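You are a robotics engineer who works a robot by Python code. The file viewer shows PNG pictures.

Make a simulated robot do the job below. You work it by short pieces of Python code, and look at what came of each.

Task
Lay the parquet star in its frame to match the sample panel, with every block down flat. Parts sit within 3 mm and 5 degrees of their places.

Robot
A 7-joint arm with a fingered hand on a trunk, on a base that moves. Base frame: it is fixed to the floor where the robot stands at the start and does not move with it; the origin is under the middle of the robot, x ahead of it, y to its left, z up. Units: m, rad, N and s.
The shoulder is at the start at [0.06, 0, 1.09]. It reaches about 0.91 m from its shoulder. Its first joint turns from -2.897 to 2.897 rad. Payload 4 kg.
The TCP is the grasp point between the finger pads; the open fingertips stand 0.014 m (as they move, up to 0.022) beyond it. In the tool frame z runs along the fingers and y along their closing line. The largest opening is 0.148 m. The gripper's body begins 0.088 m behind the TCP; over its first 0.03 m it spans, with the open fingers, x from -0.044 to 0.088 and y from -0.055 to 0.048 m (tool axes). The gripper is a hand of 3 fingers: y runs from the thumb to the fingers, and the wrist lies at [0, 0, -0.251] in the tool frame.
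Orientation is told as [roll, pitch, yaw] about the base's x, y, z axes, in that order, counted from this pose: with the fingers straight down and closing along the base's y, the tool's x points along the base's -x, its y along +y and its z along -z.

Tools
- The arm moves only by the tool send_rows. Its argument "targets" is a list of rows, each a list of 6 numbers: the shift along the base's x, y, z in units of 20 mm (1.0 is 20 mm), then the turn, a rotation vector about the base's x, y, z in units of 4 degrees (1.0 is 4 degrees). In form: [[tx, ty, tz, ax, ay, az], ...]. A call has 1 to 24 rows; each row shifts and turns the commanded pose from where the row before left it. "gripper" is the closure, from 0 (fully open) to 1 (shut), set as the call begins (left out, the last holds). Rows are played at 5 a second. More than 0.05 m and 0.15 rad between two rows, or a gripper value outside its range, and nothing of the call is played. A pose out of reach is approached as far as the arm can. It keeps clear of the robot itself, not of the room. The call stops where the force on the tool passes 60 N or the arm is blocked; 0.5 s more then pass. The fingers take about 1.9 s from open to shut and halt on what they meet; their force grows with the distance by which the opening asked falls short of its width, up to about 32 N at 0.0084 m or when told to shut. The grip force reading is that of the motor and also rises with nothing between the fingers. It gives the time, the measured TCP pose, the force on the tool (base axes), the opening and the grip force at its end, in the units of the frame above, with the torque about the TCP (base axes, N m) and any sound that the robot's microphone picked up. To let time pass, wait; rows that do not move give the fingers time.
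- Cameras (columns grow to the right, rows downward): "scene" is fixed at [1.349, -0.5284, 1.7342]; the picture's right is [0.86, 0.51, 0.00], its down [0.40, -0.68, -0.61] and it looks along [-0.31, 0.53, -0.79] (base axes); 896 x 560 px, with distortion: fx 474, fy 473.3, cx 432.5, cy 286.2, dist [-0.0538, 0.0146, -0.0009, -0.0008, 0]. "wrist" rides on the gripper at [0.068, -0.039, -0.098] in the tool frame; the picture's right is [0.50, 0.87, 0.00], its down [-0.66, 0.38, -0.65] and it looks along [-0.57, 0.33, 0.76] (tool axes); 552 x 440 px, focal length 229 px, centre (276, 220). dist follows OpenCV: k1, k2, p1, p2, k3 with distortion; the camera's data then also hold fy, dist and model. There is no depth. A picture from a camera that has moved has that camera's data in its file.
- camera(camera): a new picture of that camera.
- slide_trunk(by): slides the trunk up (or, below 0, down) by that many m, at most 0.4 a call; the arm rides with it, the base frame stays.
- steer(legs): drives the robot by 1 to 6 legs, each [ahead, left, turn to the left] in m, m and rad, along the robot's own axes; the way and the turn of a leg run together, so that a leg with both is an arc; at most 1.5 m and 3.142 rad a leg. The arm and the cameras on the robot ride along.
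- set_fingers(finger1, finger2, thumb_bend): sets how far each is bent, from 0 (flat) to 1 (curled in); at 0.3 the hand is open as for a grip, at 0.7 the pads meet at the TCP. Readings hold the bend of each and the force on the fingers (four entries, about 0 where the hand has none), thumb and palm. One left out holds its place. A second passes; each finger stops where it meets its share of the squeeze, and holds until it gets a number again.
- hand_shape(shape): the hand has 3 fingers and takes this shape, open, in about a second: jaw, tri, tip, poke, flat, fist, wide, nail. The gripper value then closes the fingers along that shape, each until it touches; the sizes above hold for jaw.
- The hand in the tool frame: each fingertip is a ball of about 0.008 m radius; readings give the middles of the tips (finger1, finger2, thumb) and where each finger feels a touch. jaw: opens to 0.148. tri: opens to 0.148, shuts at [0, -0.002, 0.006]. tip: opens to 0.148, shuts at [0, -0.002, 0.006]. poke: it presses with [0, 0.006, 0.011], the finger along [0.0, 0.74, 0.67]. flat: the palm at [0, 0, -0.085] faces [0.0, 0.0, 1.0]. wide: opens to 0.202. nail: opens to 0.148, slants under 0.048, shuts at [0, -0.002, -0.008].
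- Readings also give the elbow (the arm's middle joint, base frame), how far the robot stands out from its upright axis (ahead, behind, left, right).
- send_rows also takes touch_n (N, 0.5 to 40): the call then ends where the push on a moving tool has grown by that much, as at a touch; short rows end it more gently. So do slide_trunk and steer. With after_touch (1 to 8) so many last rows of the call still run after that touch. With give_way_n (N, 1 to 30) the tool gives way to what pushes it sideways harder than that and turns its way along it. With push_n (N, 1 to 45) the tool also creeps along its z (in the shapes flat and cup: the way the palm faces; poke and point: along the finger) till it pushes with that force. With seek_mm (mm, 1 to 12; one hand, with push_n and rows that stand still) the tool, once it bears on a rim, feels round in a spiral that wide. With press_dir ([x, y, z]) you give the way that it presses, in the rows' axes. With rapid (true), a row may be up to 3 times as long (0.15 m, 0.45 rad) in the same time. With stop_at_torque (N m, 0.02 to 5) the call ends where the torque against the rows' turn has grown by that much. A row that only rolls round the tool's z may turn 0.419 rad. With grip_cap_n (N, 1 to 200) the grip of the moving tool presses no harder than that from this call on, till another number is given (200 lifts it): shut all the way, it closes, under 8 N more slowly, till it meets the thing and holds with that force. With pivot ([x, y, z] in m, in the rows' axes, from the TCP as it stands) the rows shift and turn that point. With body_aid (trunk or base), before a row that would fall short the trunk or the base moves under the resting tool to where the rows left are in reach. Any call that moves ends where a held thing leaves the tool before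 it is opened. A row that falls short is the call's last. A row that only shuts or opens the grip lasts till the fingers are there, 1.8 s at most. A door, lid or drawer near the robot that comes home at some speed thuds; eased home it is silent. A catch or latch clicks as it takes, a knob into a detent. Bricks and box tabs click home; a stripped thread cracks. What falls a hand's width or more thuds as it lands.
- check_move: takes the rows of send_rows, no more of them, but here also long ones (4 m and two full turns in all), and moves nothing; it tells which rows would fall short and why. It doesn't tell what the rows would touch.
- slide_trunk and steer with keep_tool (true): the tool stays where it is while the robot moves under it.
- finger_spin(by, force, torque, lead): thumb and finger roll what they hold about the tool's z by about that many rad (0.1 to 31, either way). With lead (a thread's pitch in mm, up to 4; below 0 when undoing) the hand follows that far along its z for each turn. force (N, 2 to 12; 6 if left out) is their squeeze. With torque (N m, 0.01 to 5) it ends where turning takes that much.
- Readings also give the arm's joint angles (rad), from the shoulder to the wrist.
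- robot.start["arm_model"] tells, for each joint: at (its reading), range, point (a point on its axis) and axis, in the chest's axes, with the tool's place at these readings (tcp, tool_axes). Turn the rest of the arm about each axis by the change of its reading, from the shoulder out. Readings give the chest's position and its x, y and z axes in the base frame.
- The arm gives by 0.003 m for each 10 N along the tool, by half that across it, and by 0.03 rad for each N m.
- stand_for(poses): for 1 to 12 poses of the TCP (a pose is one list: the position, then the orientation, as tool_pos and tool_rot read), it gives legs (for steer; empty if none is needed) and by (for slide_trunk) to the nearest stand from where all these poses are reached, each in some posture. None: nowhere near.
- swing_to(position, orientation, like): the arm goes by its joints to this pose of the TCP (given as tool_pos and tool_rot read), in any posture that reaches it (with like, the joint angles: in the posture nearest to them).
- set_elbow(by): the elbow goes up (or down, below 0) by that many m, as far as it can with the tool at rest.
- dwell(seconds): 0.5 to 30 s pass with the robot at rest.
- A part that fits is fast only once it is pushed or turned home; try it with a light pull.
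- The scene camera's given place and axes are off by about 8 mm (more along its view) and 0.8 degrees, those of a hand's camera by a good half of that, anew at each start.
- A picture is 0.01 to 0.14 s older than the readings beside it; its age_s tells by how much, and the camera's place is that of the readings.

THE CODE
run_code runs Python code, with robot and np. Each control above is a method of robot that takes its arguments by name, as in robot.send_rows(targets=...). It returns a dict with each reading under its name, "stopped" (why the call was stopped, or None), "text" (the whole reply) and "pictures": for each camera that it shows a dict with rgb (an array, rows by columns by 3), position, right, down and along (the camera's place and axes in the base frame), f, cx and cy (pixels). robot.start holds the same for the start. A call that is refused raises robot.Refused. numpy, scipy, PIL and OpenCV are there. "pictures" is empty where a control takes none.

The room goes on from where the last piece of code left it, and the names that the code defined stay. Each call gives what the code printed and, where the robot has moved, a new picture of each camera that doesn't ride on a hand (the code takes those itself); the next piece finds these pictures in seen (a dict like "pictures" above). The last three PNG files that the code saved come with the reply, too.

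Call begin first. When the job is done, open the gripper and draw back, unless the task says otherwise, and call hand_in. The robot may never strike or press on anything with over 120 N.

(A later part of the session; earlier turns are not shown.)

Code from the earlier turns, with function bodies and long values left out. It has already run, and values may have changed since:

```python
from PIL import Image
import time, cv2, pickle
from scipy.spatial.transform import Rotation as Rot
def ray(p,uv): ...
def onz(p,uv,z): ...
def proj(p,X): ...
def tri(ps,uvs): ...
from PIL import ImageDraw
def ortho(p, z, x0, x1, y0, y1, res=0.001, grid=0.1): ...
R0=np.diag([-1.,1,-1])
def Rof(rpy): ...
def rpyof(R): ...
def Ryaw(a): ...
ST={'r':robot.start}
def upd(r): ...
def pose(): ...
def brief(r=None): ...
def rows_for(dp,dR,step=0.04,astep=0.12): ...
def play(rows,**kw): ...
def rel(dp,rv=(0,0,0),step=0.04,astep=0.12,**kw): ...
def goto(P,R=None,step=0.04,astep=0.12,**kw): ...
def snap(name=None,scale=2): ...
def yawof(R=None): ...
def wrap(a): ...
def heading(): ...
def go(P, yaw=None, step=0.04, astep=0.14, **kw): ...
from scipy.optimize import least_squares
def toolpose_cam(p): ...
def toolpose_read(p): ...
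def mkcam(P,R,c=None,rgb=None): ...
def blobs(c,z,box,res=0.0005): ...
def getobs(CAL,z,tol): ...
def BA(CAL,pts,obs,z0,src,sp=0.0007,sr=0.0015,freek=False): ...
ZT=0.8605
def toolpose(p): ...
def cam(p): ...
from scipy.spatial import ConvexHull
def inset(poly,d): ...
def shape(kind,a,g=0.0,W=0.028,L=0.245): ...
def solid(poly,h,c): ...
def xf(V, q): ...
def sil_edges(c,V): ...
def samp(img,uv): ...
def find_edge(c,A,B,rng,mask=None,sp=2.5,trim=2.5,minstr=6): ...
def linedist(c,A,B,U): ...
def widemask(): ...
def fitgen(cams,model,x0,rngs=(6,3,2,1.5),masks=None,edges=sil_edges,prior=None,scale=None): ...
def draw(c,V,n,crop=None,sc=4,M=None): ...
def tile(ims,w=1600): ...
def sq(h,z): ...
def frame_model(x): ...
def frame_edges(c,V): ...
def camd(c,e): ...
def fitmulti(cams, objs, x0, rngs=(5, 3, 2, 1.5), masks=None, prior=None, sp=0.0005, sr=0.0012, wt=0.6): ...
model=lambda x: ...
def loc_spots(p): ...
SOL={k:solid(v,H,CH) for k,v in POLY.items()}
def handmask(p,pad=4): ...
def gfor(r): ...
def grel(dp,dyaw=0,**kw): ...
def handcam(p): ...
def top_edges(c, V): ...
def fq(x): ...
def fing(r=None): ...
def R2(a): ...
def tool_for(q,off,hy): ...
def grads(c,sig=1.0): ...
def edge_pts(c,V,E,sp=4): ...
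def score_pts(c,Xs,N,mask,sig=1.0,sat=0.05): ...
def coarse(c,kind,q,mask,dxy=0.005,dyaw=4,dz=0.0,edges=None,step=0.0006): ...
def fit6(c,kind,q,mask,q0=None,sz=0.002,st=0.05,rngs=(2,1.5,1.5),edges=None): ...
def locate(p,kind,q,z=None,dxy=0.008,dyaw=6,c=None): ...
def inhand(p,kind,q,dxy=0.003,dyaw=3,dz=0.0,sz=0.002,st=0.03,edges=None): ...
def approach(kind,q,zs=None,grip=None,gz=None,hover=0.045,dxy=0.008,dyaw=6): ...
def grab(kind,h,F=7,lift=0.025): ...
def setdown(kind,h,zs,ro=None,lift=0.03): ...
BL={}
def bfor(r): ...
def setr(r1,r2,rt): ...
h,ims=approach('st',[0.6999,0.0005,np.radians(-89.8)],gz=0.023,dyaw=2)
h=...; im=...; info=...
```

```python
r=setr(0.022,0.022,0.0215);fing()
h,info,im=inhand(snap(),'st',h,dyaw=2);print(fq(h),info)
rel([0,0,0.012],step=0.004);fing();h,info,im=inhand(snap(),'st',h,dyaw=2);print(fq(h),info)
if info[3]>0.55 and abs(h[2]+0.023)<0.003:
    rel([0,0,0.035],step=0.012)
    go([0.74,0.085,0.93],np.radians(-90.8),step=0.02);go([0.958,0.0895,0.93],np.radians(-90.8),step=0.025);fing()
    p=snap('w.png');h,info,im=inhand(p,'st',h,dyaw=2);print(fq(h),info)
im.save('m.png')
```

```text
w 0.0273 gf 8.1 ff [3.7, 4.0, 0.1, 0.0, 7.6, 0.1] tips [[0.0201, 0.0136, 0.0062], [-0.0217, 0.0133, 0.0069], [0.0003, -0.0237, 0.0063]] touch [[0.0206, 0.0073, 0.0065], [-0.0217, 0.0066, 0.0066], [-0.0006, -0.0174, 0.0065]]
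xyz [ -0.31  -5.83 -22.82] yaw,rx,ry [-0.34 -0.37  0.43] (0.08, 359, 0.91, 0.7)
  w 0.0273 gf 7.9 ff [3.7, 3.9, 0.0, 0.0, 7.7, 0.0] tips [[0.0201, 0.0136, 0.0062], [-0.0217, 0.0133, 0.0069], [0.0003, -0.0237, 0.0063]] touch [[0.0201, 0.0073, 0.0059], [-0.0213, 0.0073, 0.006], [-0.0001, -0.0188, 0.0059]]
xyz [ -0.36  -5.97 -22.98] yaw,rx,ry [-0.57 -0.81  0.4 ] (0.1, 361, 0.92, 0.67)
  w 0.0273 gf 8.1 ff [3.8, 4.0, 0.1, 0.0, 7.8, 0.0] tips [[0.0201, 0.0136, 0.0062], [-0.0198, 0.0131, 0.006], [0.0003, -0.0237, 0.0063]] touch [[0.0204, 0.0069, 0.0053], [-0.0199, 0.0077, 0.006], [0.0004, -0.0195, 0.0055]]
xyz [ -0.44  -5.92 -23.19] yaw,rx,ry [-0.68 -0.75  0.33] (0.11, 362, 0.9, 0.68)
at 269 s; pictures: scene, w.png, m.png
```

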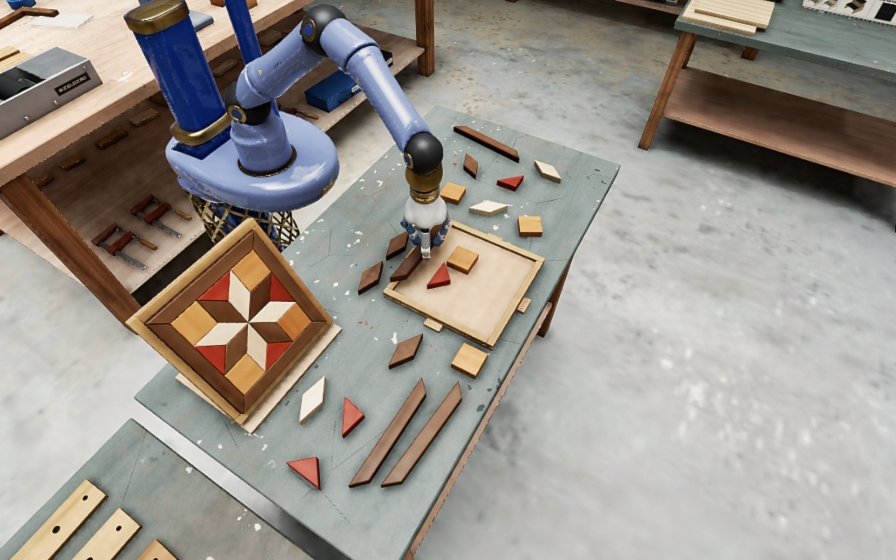

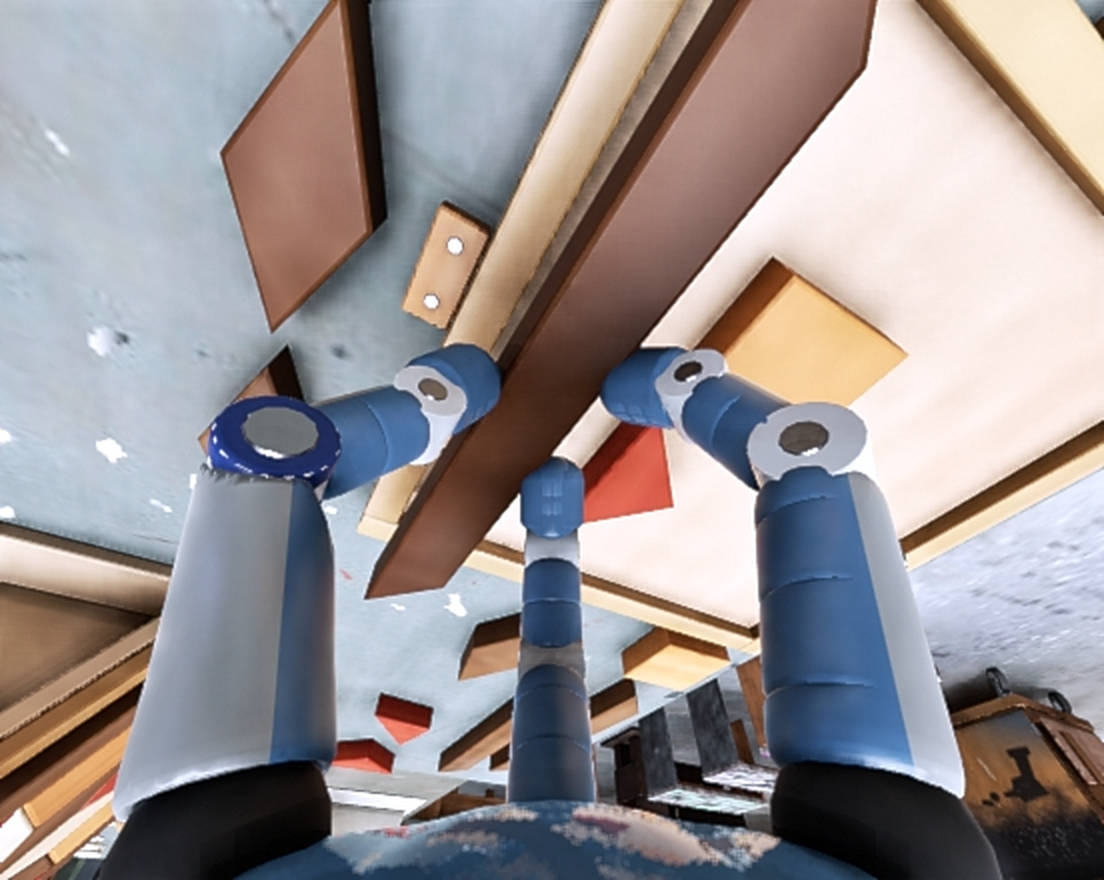

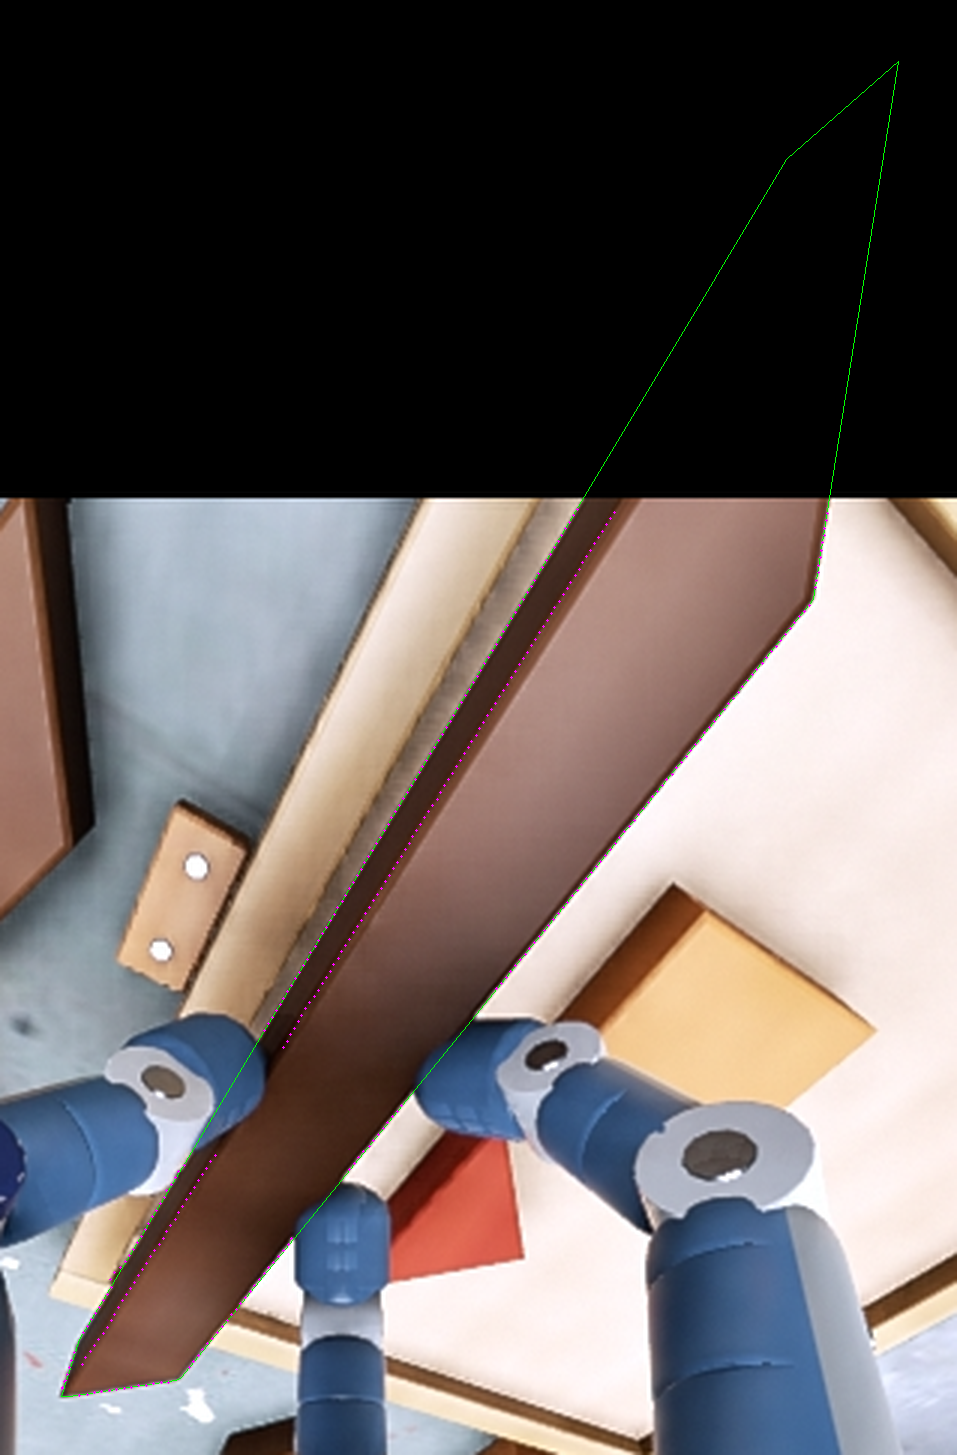

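```python
ZT=0.8615;ZF=0.8735
FW=np.array([1.0605,0.0880,-0.0135]);HI=0.1220;HO=0.1378;RH=0.008
def w2f(P,R): 
    Rz=Rot.from_rotvec([0,0,-FW[2]]).as_matrix();return Rz@(P-[FW[0],FW[1],ZF]),Rz@R
def f2w(q): return np.r_[FW[:2]+R2(FW[2])@np.array(q[:2]),q[2]+FW[2]]
def planes(V):
    return np.unique(np.round(ConvexHull(V).equations,7),axis=0)
def blocked(C,X,Pl,grow):
    D=X-C;den=D@Pl[:,:3].T;num=-(Pl[:,:3]@C+Pl[:,3]-grow)
    with np.errstate(divide='ignore',invalid='ignore'): t=num[None]/den
    t0=np.where(den<0,t,-np.inf).max(1);t1=np.where(den>0,t,np.inf).min(1)
    return (t0<t1)&(t0<1)&(t1>0)
def boxv(x0,x1,y0,y1,z0,z1): return np.array([[x,y,z] for x in(x0,x1) for y in(y0,y1) for z in(z0,z1)])
def rimplanes(): return [planes(boxv(*b,-0.012,RH)) for b in[(-HO,-HI,-HO,HO),(HI,HO,-HO,HO),(-HO,HO,-HO,-HI),(-HO,HO,HI,HO)]]
def frameV(): return np.vstack([sq(HI,RH),sq(HO,RH),sq(HI,0)])
def frame_edges2(c,V):
    E=[];ctr=V[:4].mean(0)
    for i in range(4):
        j=(i+1)%4;mid=(V[i]+V[j])/2;n=ctr-mid;n/=np.linalg.norm(n);d=c['position']-mid;k=(d@n)/d[2]
        if k>0.25: E+=[(i,j),(8+i,8+j)]
        elif k<-0.05: E+=[(i,j)]
        if k>-0.05 or k<-0.4: E+=[(4+i,4+j)]
    return E
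def sample_edges(c,V,E,sp=3.0):
    out=[]
    for i,j in E:
        a,b=V[i],V[j];L=np.linalg.norm(b-a)
        if L<0.003: continue
        s=np.arange(0.0015,L-0.0015,0.0003)/L;X=a+s[:,None]*(b-a);ok=(X-c['position'])@c['along']>0.03
        if ok.sum()<3: continue
        s=s[ok];uv=proj(c,X[ok]);d=np.r_[0,np.cumsum(np.linalg.norm(np.diff(uv,axis=0),axis=1))]
        if d[-1]<3: continue
        t=(uv[-1]-uv[0])/d[-1];k=np.unique(np.searchsorted(d,np.arange(1,d[-1]-1,sp)))
        k=k[(uv[k,0]>3)&(uv[k,0]<548)&(uv[k,1]>3)&(uv[k,1]<436)]
        for kk in k: out.append([i,j,s[kk],t[1],-t[0]])
    return np.array(out).reshape(-1,5)
def spts(V,S): return V[S[:,0].astype(int)]*(1-S[:,2:3])+V[S[:,1].astype(int)]*S[:,2:3]
def find_pts(c,uv,N,rng,minstr=6):
    if 'f32' not in c: c['f32']=c['rgb'].astype(np.float32)
    off=np.arange(-rng-1,rng+1.01,0.25);T=np.c_[-N[:,1],N[:,0]];pr=0
    for k in(-1,0,1):
        u=(uv[:,None]+off[None,:,None]*N[:,None]+k*T[:,None]).astype(np.float32)
        pr=pr+cv2.remap(c['f32'],u[...,0],u[...,1],cv2.INTER_CUBIC,borderMode=cv2.BORDER_REPLICATE)/3
    g=np.linalg.norm(pr[:,4:]-pr[:,:-4],axis=2);o=off[2:-2]
    k=(g*np.exp(-0.5*(o/(1.2*rng))**2)).argmax(1);gm=g[np.arange(len(k)),k]
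    w=np.clip(g-0.6*gm[:,None],0,None)*(np.abs(np.arange(len(o))[None]-k[:,None])<=3)
    d=(w*o).sum(1)/np.maximum(w.sum(1),1e-9)
    return uv+d[:,None]*N,(k>=2)&(k<=len(o)-3)&(gm>minstr)
IN={}   # blocks in the frame: name -> [kind,[x,y,yaw]] in frame axes
def q3(q,z=0): return [q[0],q[1],z,q[2]]
def held_verts(P,R,kind,h): return xf(SOL[kind],h)@(R@R0.T).T+P
def fitscene(ps,held=None,free=(),sfree=(0.001,0.02),rngs=(4,2.5,1.5,1.5),grow=0.0012,sp=0.0006,sr=0.0012,use=None,extra=None):
    # ps: pictures; held: (kind,h) or None; free: blocks whose pose is fitted too
    TP=[w2f(*toolpose(p)) for p in ps];n=len(ps);free=list(free);masks=[handmask(p,3) for p in ps]
    base=[{'rgb':p['rgb'],'f32':p['rgb'].astype(np.float32)} for p in ps]
    def tp(x,i): return TP[i][0]+x[6*i:6*i+3],Rot.from_rotvec(x[6*i+3:6*i+6]).as_matrix()@TP[i][1]
    def cm(x,i): c=mkcam(*tp(x,i));c.update(base[i]);return c
    def bq(x,k): 
        q=np.array(IN[k][1],float)
        return q+x[6*n+3*free.index(k):][:3] if k in free else q
    def verts(x,k): return frameV() if k=='frame' else xf(SOL[IN[k][0]],q3(bq(x,k)))
    x=np.zeros(6*n+3*len(free));RP=rimplanes()
    for rng in rngs:
        VS={k:verts(x,k) for k in ['frame']+list(IN)};PL={k:planes(VS[k]) for k in IN};M=[]
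        for i in range(n):
            c=cm(x,i);C=c['position'];hp=[planes(held_verts(*tp(x,i),*held))] if held else []
            for k,V in VS.items():
                if use is not None and k not in use and k not in free: continue
                S=sample_edges(c,V,frame_edges2(c,V) if k=='frame' else top_edges2(c,V))
                if not len(S): continue
                X=spts(V,S);uv=proj(c,X);ok=~masks[i][np.round(uv[:,1]).astype(int),np.round(uv[:,0]).astype(int)]
                for k2,Pl in PL.items():
                    if k2!=k: ok&=~blocked(C,X,Pl,grow)
                if k!='frame':
                    for Pl in RP: ok&=~blocked(C,X,Pl,0.0012)
                for Pl in hp: ok&=~blocked(C,X,Pl,0.002)
                if ok.sum()<2: continue
                S=S[ok];U,good=find_pts(c,uv[ok],S[:,3:],rng)
                if good.sum(): M.append((i,k,S[good],U[good]))
        def raw(x):
            cs=[mkcam(*tp(x,i)) for i in range(n)];Vs={k:(verts(x,k) if k in free else VS[k]) for k in VS}
            return [((proj(cs[i],spts(Vs[k],S))-U)*S[:,3:]).sum(1) for i,k,S,U in M]
        def f(x):
            r=np.concatenate(raw(x));kk=max(0.35,rng/5);r=np.sign(r)*kk*np.sqrt(np.log1p((r/kk)**2))/0.8
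            e=x[:6*n].reshape(-1,6);b=x[6*n:].reshape(-1,3)
            return np.r_[r,(e[:,:3]/sp).ravel(),(e[:,3:]/sr).ravel(),(b/[sfree[0],sfree[0],sfree[1]]).ravel()]
        s=least_squares(f,x,x_scale='jac',max_nfev=15);x=s.x
    rr=raw(x);r=np.abs(np.concatenate(rr));sd=np.sqrt(np.diag(np.linalg.pinv(s.jac.T@s.jac)))
    return dict(tp=[tp(x,i) for i in range(n)],cams=[cm(x,i) for i in range(n)],q={k:bq(x,k) for k in free},sdq={k:sd[6*n+3*j:][:3] for j,k in enumerate(free)},e=x[:6*n].reshape(-1,6),sd=sd[:6],M=M,rr=rr,info=(round(float(np.median(r)),2),len(r),round(float((r<0.6).mean()),2)))
def top_edges2(c,V):
    n=len(V)//3
    if ((V-c['position'])@c['along']).min()>0.02: return top_edges(c,V)
    return []
def showfit(F,i=0,sc=2,crop=None,polys=()):
    c=F['cams'][i];crop=crop or (0,0,552,440)
    I=Image.fromarray(c['rgb']).crop(crop).resize(((crop[2]-crop[0])*sc,(crop[3]-crop[1])*sc),Image.LANCZOS);d=ImageDraw.Draw(I);T=lambda u:(np.asarray(u)+.5-np.array(crop[:2]))*sc
    for (ii,k,S,U),r in zip(F['M'],F['rr']):
        if ii==i:
            for u,e in zip(T(U+r[:,None]*S[:,3:]),r): d.ellipse([u[0]-1,u[1]-1,u[0]+1,u[1]+1],fill=(0,255,0) if abs(e)<0.6 else (255,0,255))
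    for Pp in polys:
        uv=T(proj(c,Pp));d.line([tuple(u) for u in np.vstack([uv,uv[:1]])],fill=(0,255,255))
    return I
def w2fq(q): return np.r_[R2(-FW[2])@(np.array(q[:2])-FW[:2]),q[2]-FW[2]]
for k in('sqA','trA'): IN[k]=[BL[k][0],w2fq(BL[k][1])]
t0=time.time();F=fitscene([p],('st',h),free=['sqA','trA'],sfree=(0.002,0.03));print(time.time()-t0,F['info'],np.round(F['e']*1e3,2),np.round(F['sd']*1e3,2),F['q'])
showfit(F,sc=3).save('m.png')
```

```text
0.605273962020874 (0.19, 454, 0.88) [[ 0.96  0.59 -0.29 -0.01  1.32 -0.04]] [0.09 0.14 0.16 0.96 0.79 0.85] {'sqA': array([-0.0274561 ,  0.03437179, -3.12490769]), 'trA': array([-0.04212332, -0.03710421, -1.56294974])}
at 269 s; pictures: m.png
```

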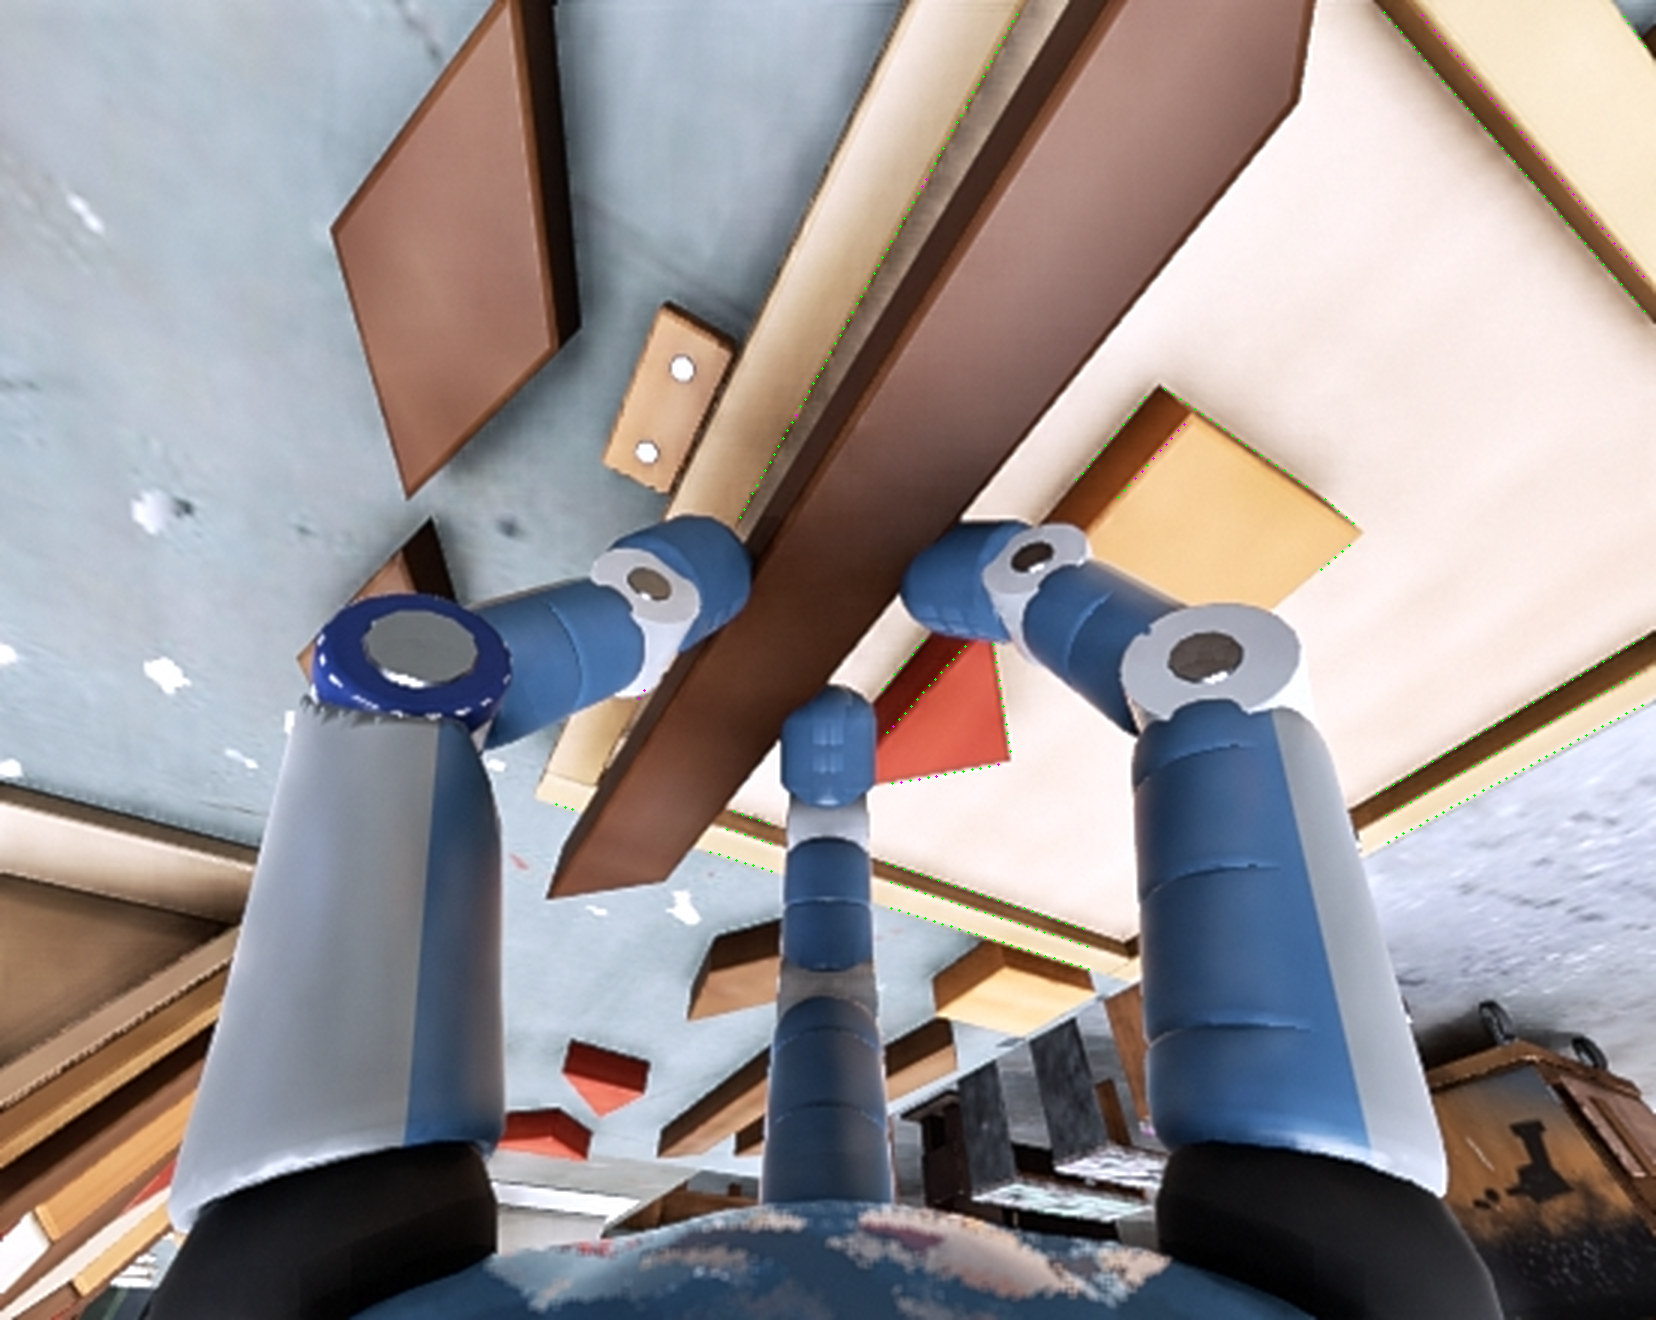

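```python
for k in('sqA','trA'): IN[k][1]=F['q'][k]
def blockpose(P,R,h):
    Rh=R@R0.T;Rb=Rh@Rot.from_rotvec([h[4],h[5],0]).as_matrix()@Rot.from_rotvec([0,0,h[3]]).as_matrix()
    yaw=np.arctan2(Rb[1,0]-Rb[0,1],Rb[0,0]+Rb[1,1]);n=Rb[:,2]
    return np.r_[P+Rh@h[:3],yaw,-n[1],n[0]]
def measure(kind,h,**kw):
    p=snap();h,info,im=inhand(p,kind,h,dxy=0.0012,dyaw=1.2,st=0.02,sz=0.0015)
    F=fitscene([p],(kind,h),**kw);b=blockpose(*F['tp'][0],h);F['hinfo']=info;F['him']=im
    return h,b,F
def servo(kind,h,tq,zb,tol=0.0004,atol=0.3,n=8,ztol=0.001,level=False,**kw):
    for it in range(n):
        h,b,F=measure(kind,h,**kw);d=np.r_[tq[0]-b[0],tq[1]-b[1],zb-b[2]];dy=wrap(tq[2]-b[3])
        print('  err',np.round(-d*1e3,2),'yaw',round(-np.degrees(dy),2),'tilt',np.round(np.degrees(b[4:]),1),F['info'],F['hinfo'],'F',ST['r']['force'])
        ok=np.linalg.norm(d[:2])<tol and abs(dy)<np.radians(atol) and abs(d[2])<ztol
        if ok or it==n-1: break
        if abs(d[2])<ztol*0.6: d[2]=0
        if abs(dy)<np.radians(atol)*0.5: dy=0
        P=F['tp'][0][0];d[:2]+=(np.eye(2)-R2(dy))@(b[:2]-P[:2])
        g=1.0 if np.linalg.norm(d[:2])>0.0012 else 0.85
        r=rel([*(R2(FW[2])@d[:2]*g),d[2]],[0,0,dy],step=0.005,**({'touch_n':2.5} if d[2]<-0.002 else {}))
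        if r['stopped']: return h,b,F,False
    return h,b,F,ok
DS=HI-0.0005-0.01255
def stq(k,d=DS): # k: 0 +x side, 1 +y, 2 -x, 3 -y
    a=k*np.pi/2;return np.array([d*np.cos(a),d*np.sin(a),wrap(a+np.pi/2)])
h,b,F,ok=servo('st',h,stq(2,DS-0.0015),0.012,tol=0.0006,atol=0.25)
if ok: h,b,F,ok=servo('st',h,stq(2,DS-0.0012),0.003,tol=0.0006,atol=0.25)
print(ok,fq(b));showfit(F,sc=3).save('m.png')
```

```text
err [-2.51 -0.14 20.42] yaw -0.92 tilt [0.5 0.7] (0.19, 455, 0.89) (0.11, 362, 0.9, 0.68) F [0.8, 0.7, -1.0]
  err [1.56 1.93 1.51] yaw 0.09 tilt [0.5 0.5] (0.21, 464, 0.84) (0.08, 363, 0.9, 0.66) F [-0.3, 0.1, -1.0]
  err [ 0.46 -0.03  0.27] yaw 0.06 tilt [0.5 0.5] (0.23, 456, 0.83) (0.08, 363, 0.9, 0.66) F [-0.1, -0.4, -1.4]
  err [ 0.76 -0.02  9.27] yaw 0.06 tilt [0.5 0.5] (0.23, 456, 0.83) (0.08, 363, 0.9, 0.66) F [-0.1, -0.4, -1.4]
STOP: stopped in row 2: the force on the tool changed by as much as was asked; the commanded pose now lies on the row's line, as far along as the tool got
False xyz [-1.0699e+02 -2.0000e-02  1.2270e+01] yaw,rx,ry [-89.94   0.49   0.47]
at 272 s; pictures: scene, m.png
```

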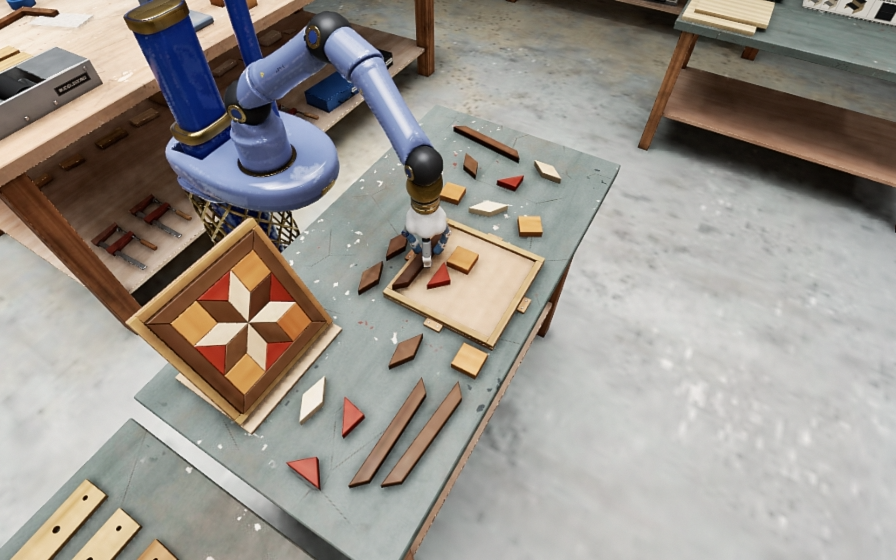

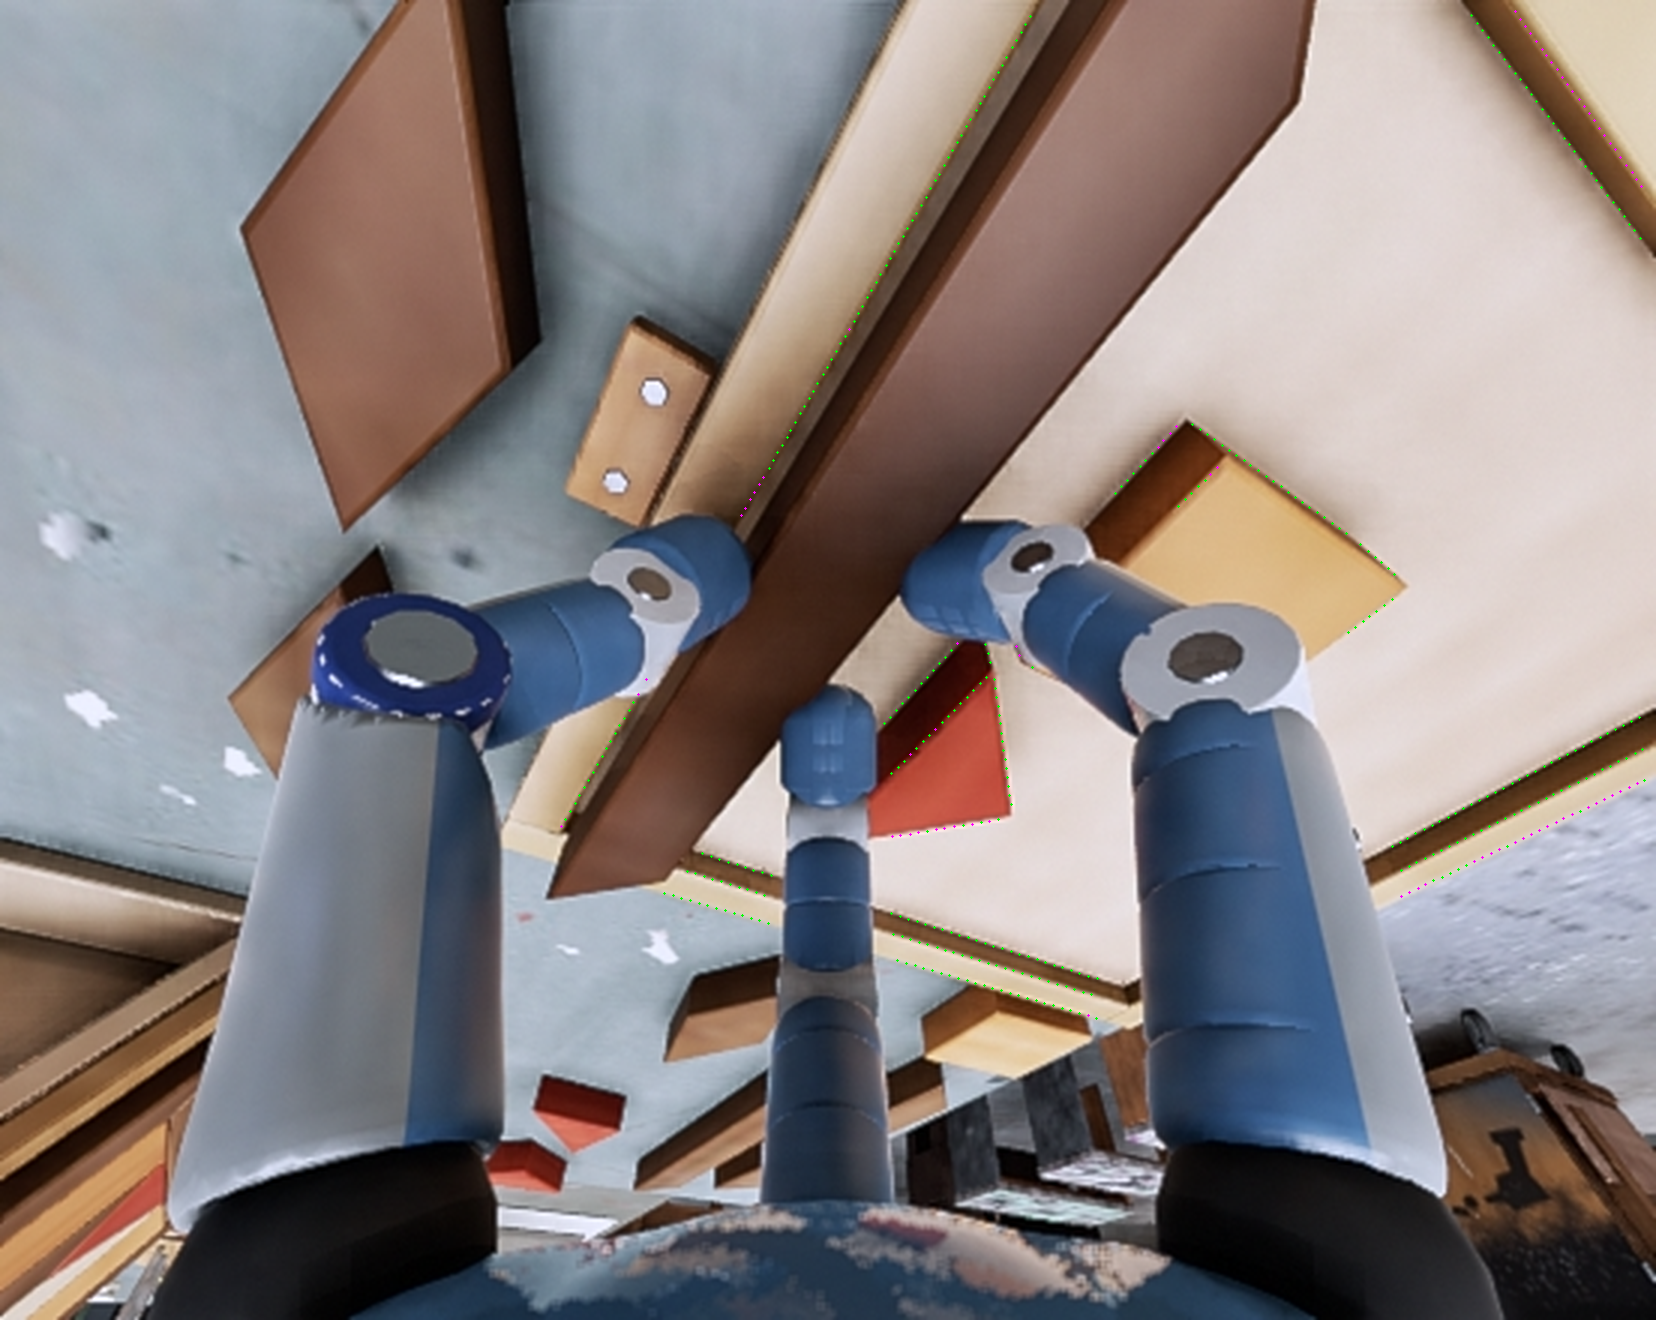

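```python
brief();fing();print(ST['r']['moment'])
h,b,F=measure('st',h);print(fq(h),'|',fq(b),F['info'])
showfit(F,sc=3).save('m.png')
```

```text
t 272.3 pos [0.9584, 0.0882, 0.8994] rot [  0.3   0.1 -90. ] F [0.1, 1.1, 0.5] w 0.0272 gf 8.9 stop stopped in row 2: the force on the tool changed by as much as was asked; the commanded pose now lies on the row's line, as far along as the tool got
  w 0.0272 gf 8.9 ff [3.9, 4.7, 0.0, 0.1, 8.0, 0.1] tips [[0.0201, 0.0136, 0.0062], [-0.0198, 0.0131, 0.006], [0.0003, -0.0237, 0.0063]] touch [[0.0203, 0.0068, 0.0066], [-0.0208, 0.0067, 0.0062], [0.0002, -0.0177, 0.006]]
[0.0, 0.02, -0.02]
xyz [  0.08  -5.84 -23.28] yaw,rx,ry [-0.77 -0.48 -2.46] | xyz [-107.98   -0.94    3.39] yaw,rx,ry [-90.01  -2.41   0.23] (0.29, 364, 0.83)
at 272 s; pictures: m.png
```

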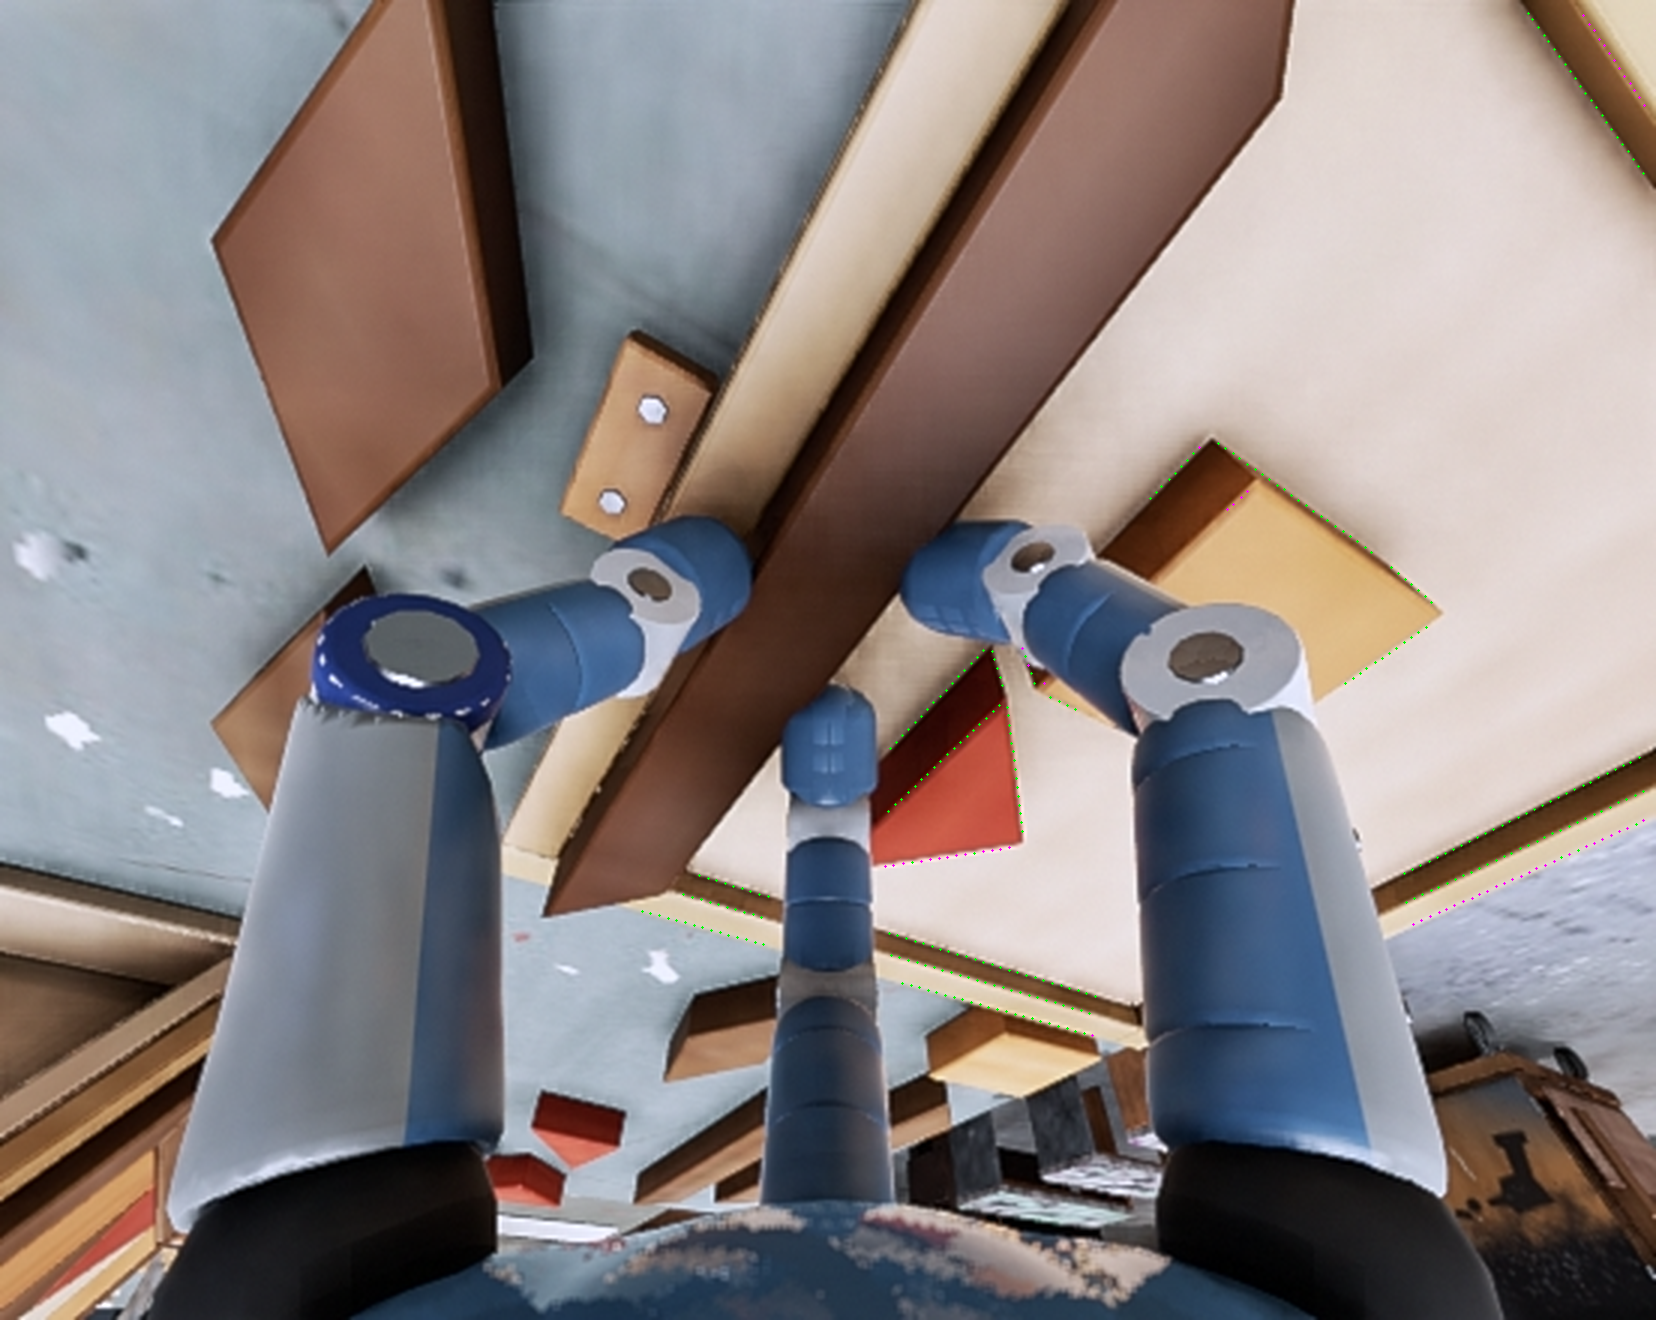

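```python
rel([0,0,0.002]);rel([0,0.0022,0],step=0.001)
h,b,F=measure('st',h);print(fq(h),'|',fq(b),F['info']);brief()
r=rel([0,0,-0.005],step=0.001,touch_n=2.5);brief()
h,b,F=measure('st',h);print(fq(h),'|',fq(b),F['info'])
showfit(F,sc=3).save('m.png')
```

```text
xyz [  0.31  -6.85 -22.53] yaw,rx,ry [-0.48 -2.79 -0.44] | xyz [-108.92    0.92    5.85] yaw,rx,ry [-89.76  -0.39   2.52] (0.32, 378, 0.78)
t 273.7 pos [0.9578, 0.0909, 0.9011] rot [  0.3   0.1 -90. ] F [-0.2, -0.9, -0.5] w 0.027 gf 8.5 stop None
t 274.9 pos [0.9581, 0.0893, 0.8982] rot [  0.3   0.1 -90. ] F [-0.2, -1.4, 0.5] w 0.0265 gf 8.0 stop None
xyz [ -0.41  -5.28 -24.13] yaw,rx,ry [-0.46  0.05  1.41] | xyz [-1.078e+02  1.420e+00 -5.000e-02] yaw,rx,ry [-89.68   1.6   -0.25] (0.32, 394, 0.84)
at 275 s; pictures: scene, m.png
```

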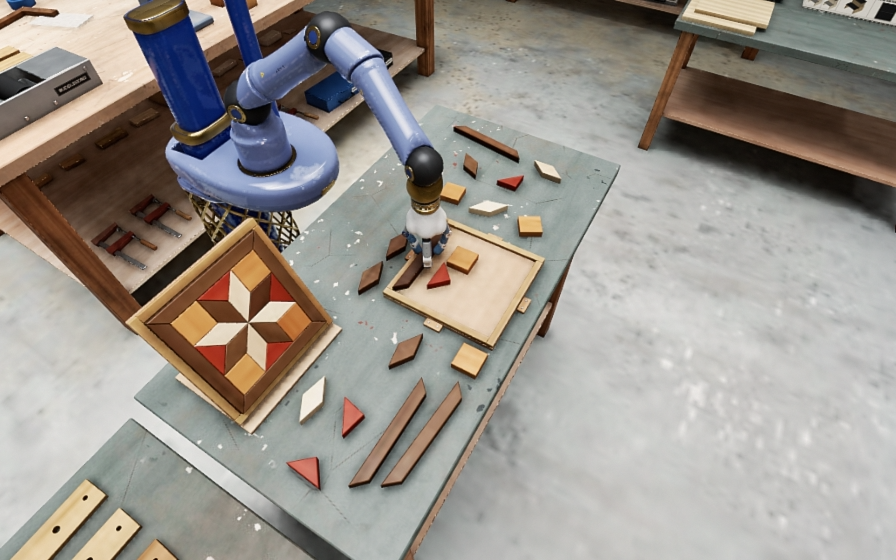

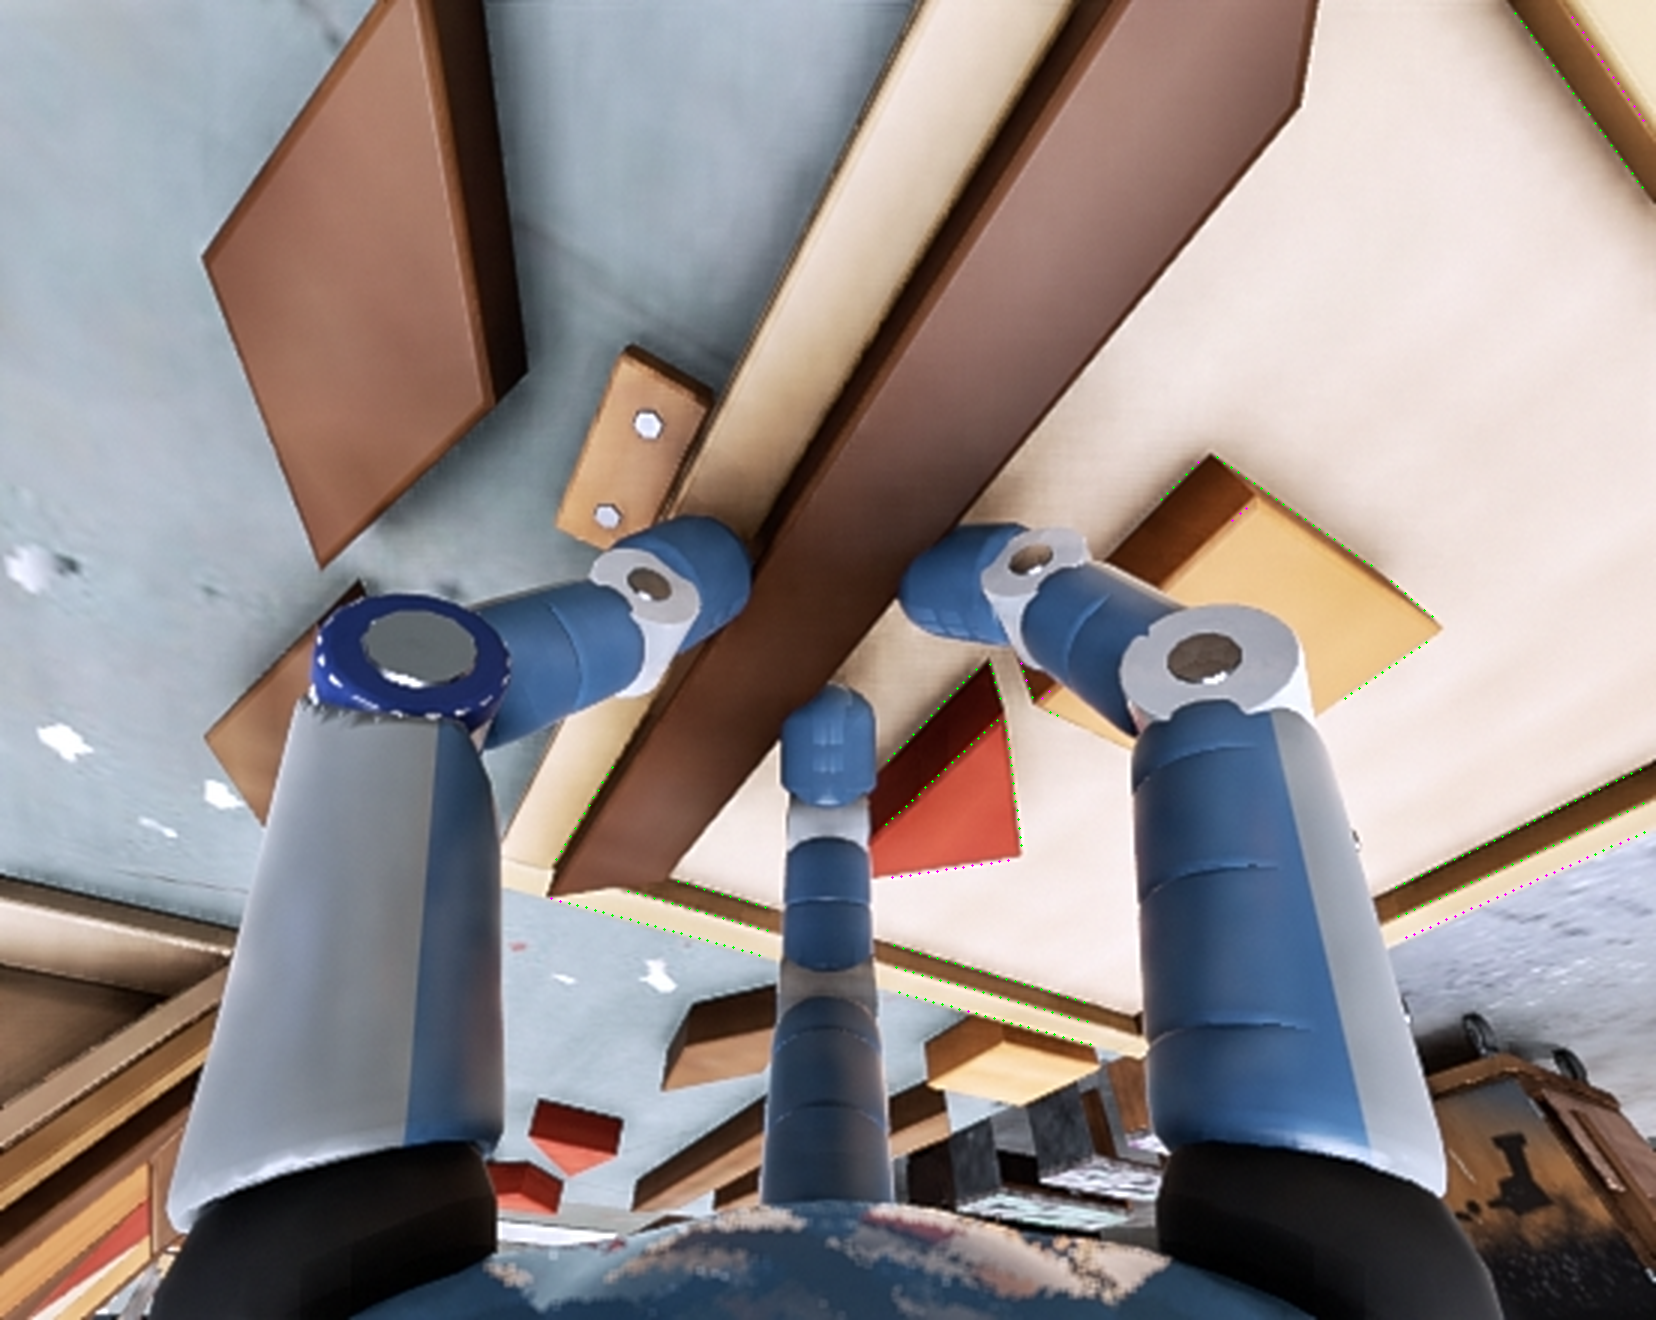

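```python
rel([-0.0005,-0.0008,0]);brief()
r=rel([0,0,-0.003],step=0.001,touch_n=2.5);brief();fing()
h,b,F=measure('st',h);print(fq(h),'|',fq(b),F['info'])
setr(0.031,0.031,0.031)
h,b,F=measure('st',h);print(fq(h),'|',fq(b),F['info'])
rel([0,0,0.03],step=0.01);upd(robot.hand_shape(shape='wide'))
IN['stN']=['st',np.array([b[0],b[1],b[3]])]
V1=[]
for P,yw in [([0.97,0.19,0.92],-20),([0.99,0.17,0.92],-150),([0.97,0.01,0.92],-110),([0.96,0.09,0.99],-60)]:
    go(P,np.radians(yw));V1.append(snap())
F=fitscene(V1,free=['stN','sqA','trA'],sfree=(0.002,0.03));print(F['info'],{k:np.round(v*[1e3,1e3,57.3],2) for k,v in F['q'].items()},np.round(F['e']*1e3,1))
tile([showfit(F,i,sc=2) for i in range(4)],2300).save('m.png')
```

```text
t 275.4 pos [0.9577, 0.0903, 0.8969] rot [  0.3   0.1 -90. ] F [0.2, -1.0, 1.3] w 0.0266 gf 8.3 stop None
STOP: stopped in row 3: the force on the tool changed by as much as was asked; the commanded pose now lies on the row's line, as far along as the tool got
t 276.5 pos [0.9578, 0.0902, 0.8966] rot [  0.3   0.1 -90. ] F [0.5, -0.6, 0.7] w 0.0274 gf 7.8 stop stopped in row 3: the force on the tool changed by as much as was asked; the commanded pose now lies on the row's line, as far along as the tool got
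  w 0.0274 gf 7.8 ff [3.8, 3.8, 0.0, 0.0, 8.2, 0.0] tips [[0.0189, 0.0131, 0.0063], [-0.0198, 0.0131, 0.006], [0.0, -0.0243, 0.0047]] touch [[0.0193, 0.0065, 0.0064], [-0.0198, 0.007, 0.0058], [0.0003, -0.0195, 0.0064]]
xyz [ -0.47  -5.02 -24.66] yaw,rx,ry [-0.48  1.09  0.82] | xyz [-107.45    1.44   -1.71] yaw,rx,ry [-89.7    0.98  -1.31] (0.31, 404, 0.81)
xyz [  5.45  -4.2  -25.63] yaw,rx,ry [-0.47  2.68  0.58] | xyz [-107.1    -4.87   -2.73] yaw,rx,ry [-89.7    0.73  -2.93] (0.29, 389, 0.79)
(0.16, 2849, 0.93) {'stN': array([-109.17,    0.92,  -89.97]), 'sqA': array([ -27.79,   34.19, -179.27]), 'trA': array([-42.57, -37.16, -89.72])} [[-0.4  0.2 -0.7 -0.   0.6  0.8]
 [ 0.2 -1.1 -0.6  0.3 -0.3  0.4]
 [-0.4  0.7  0.   0.3  0.4 -0.7]
 [ 0.   0.4  0.4  0.3 -0.3  0.9]]
at 289 s; pictures: scene
```

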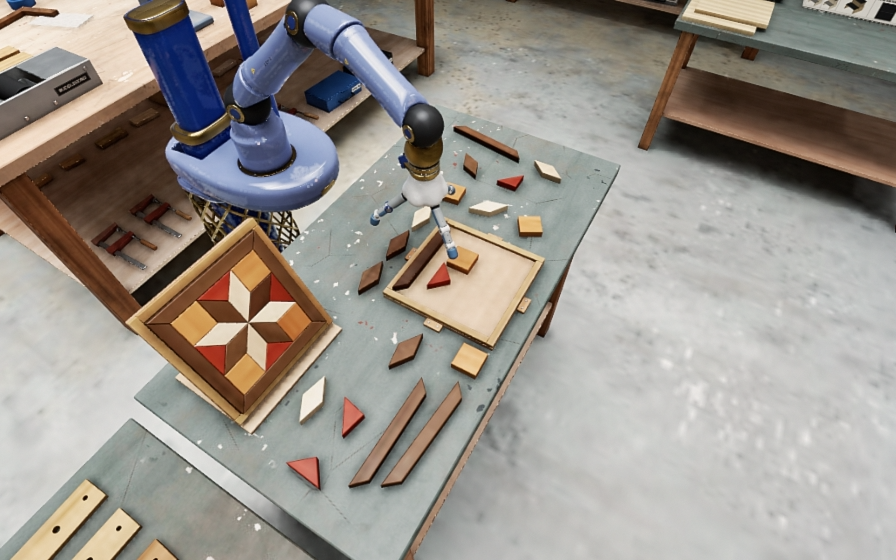

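```python
for k,v in F['q'].items(): IN[k][1]=v
def fortho(c,z,x0,x1,y0,y1,res=0.0002,polys=()):
    I=ortho(c,z,x0,x1,y0,y1,res,0);d=ImageDraw.Draw(I)
    for Pp in polys:
        u=[((y1-y)/res-.5,(x1-x)/res-.5) for x,y in np.asarray(Pp)[:,:2]];d.line(u+u[:1],fill=(0,255,255))
    return I
tile([showfit(F,0,sc=3,crop=(130,40,430,280)),showfit(F,2,sc=3,crop=(130,40,430,280)),showfit(F,1,sc=2,crop=(50,0,500,330)),showfit(F,3,sc=2,crop=(50,0,500,330))],1800).save('m.png')
```

```text
at 289 s; pictures: m.png
```

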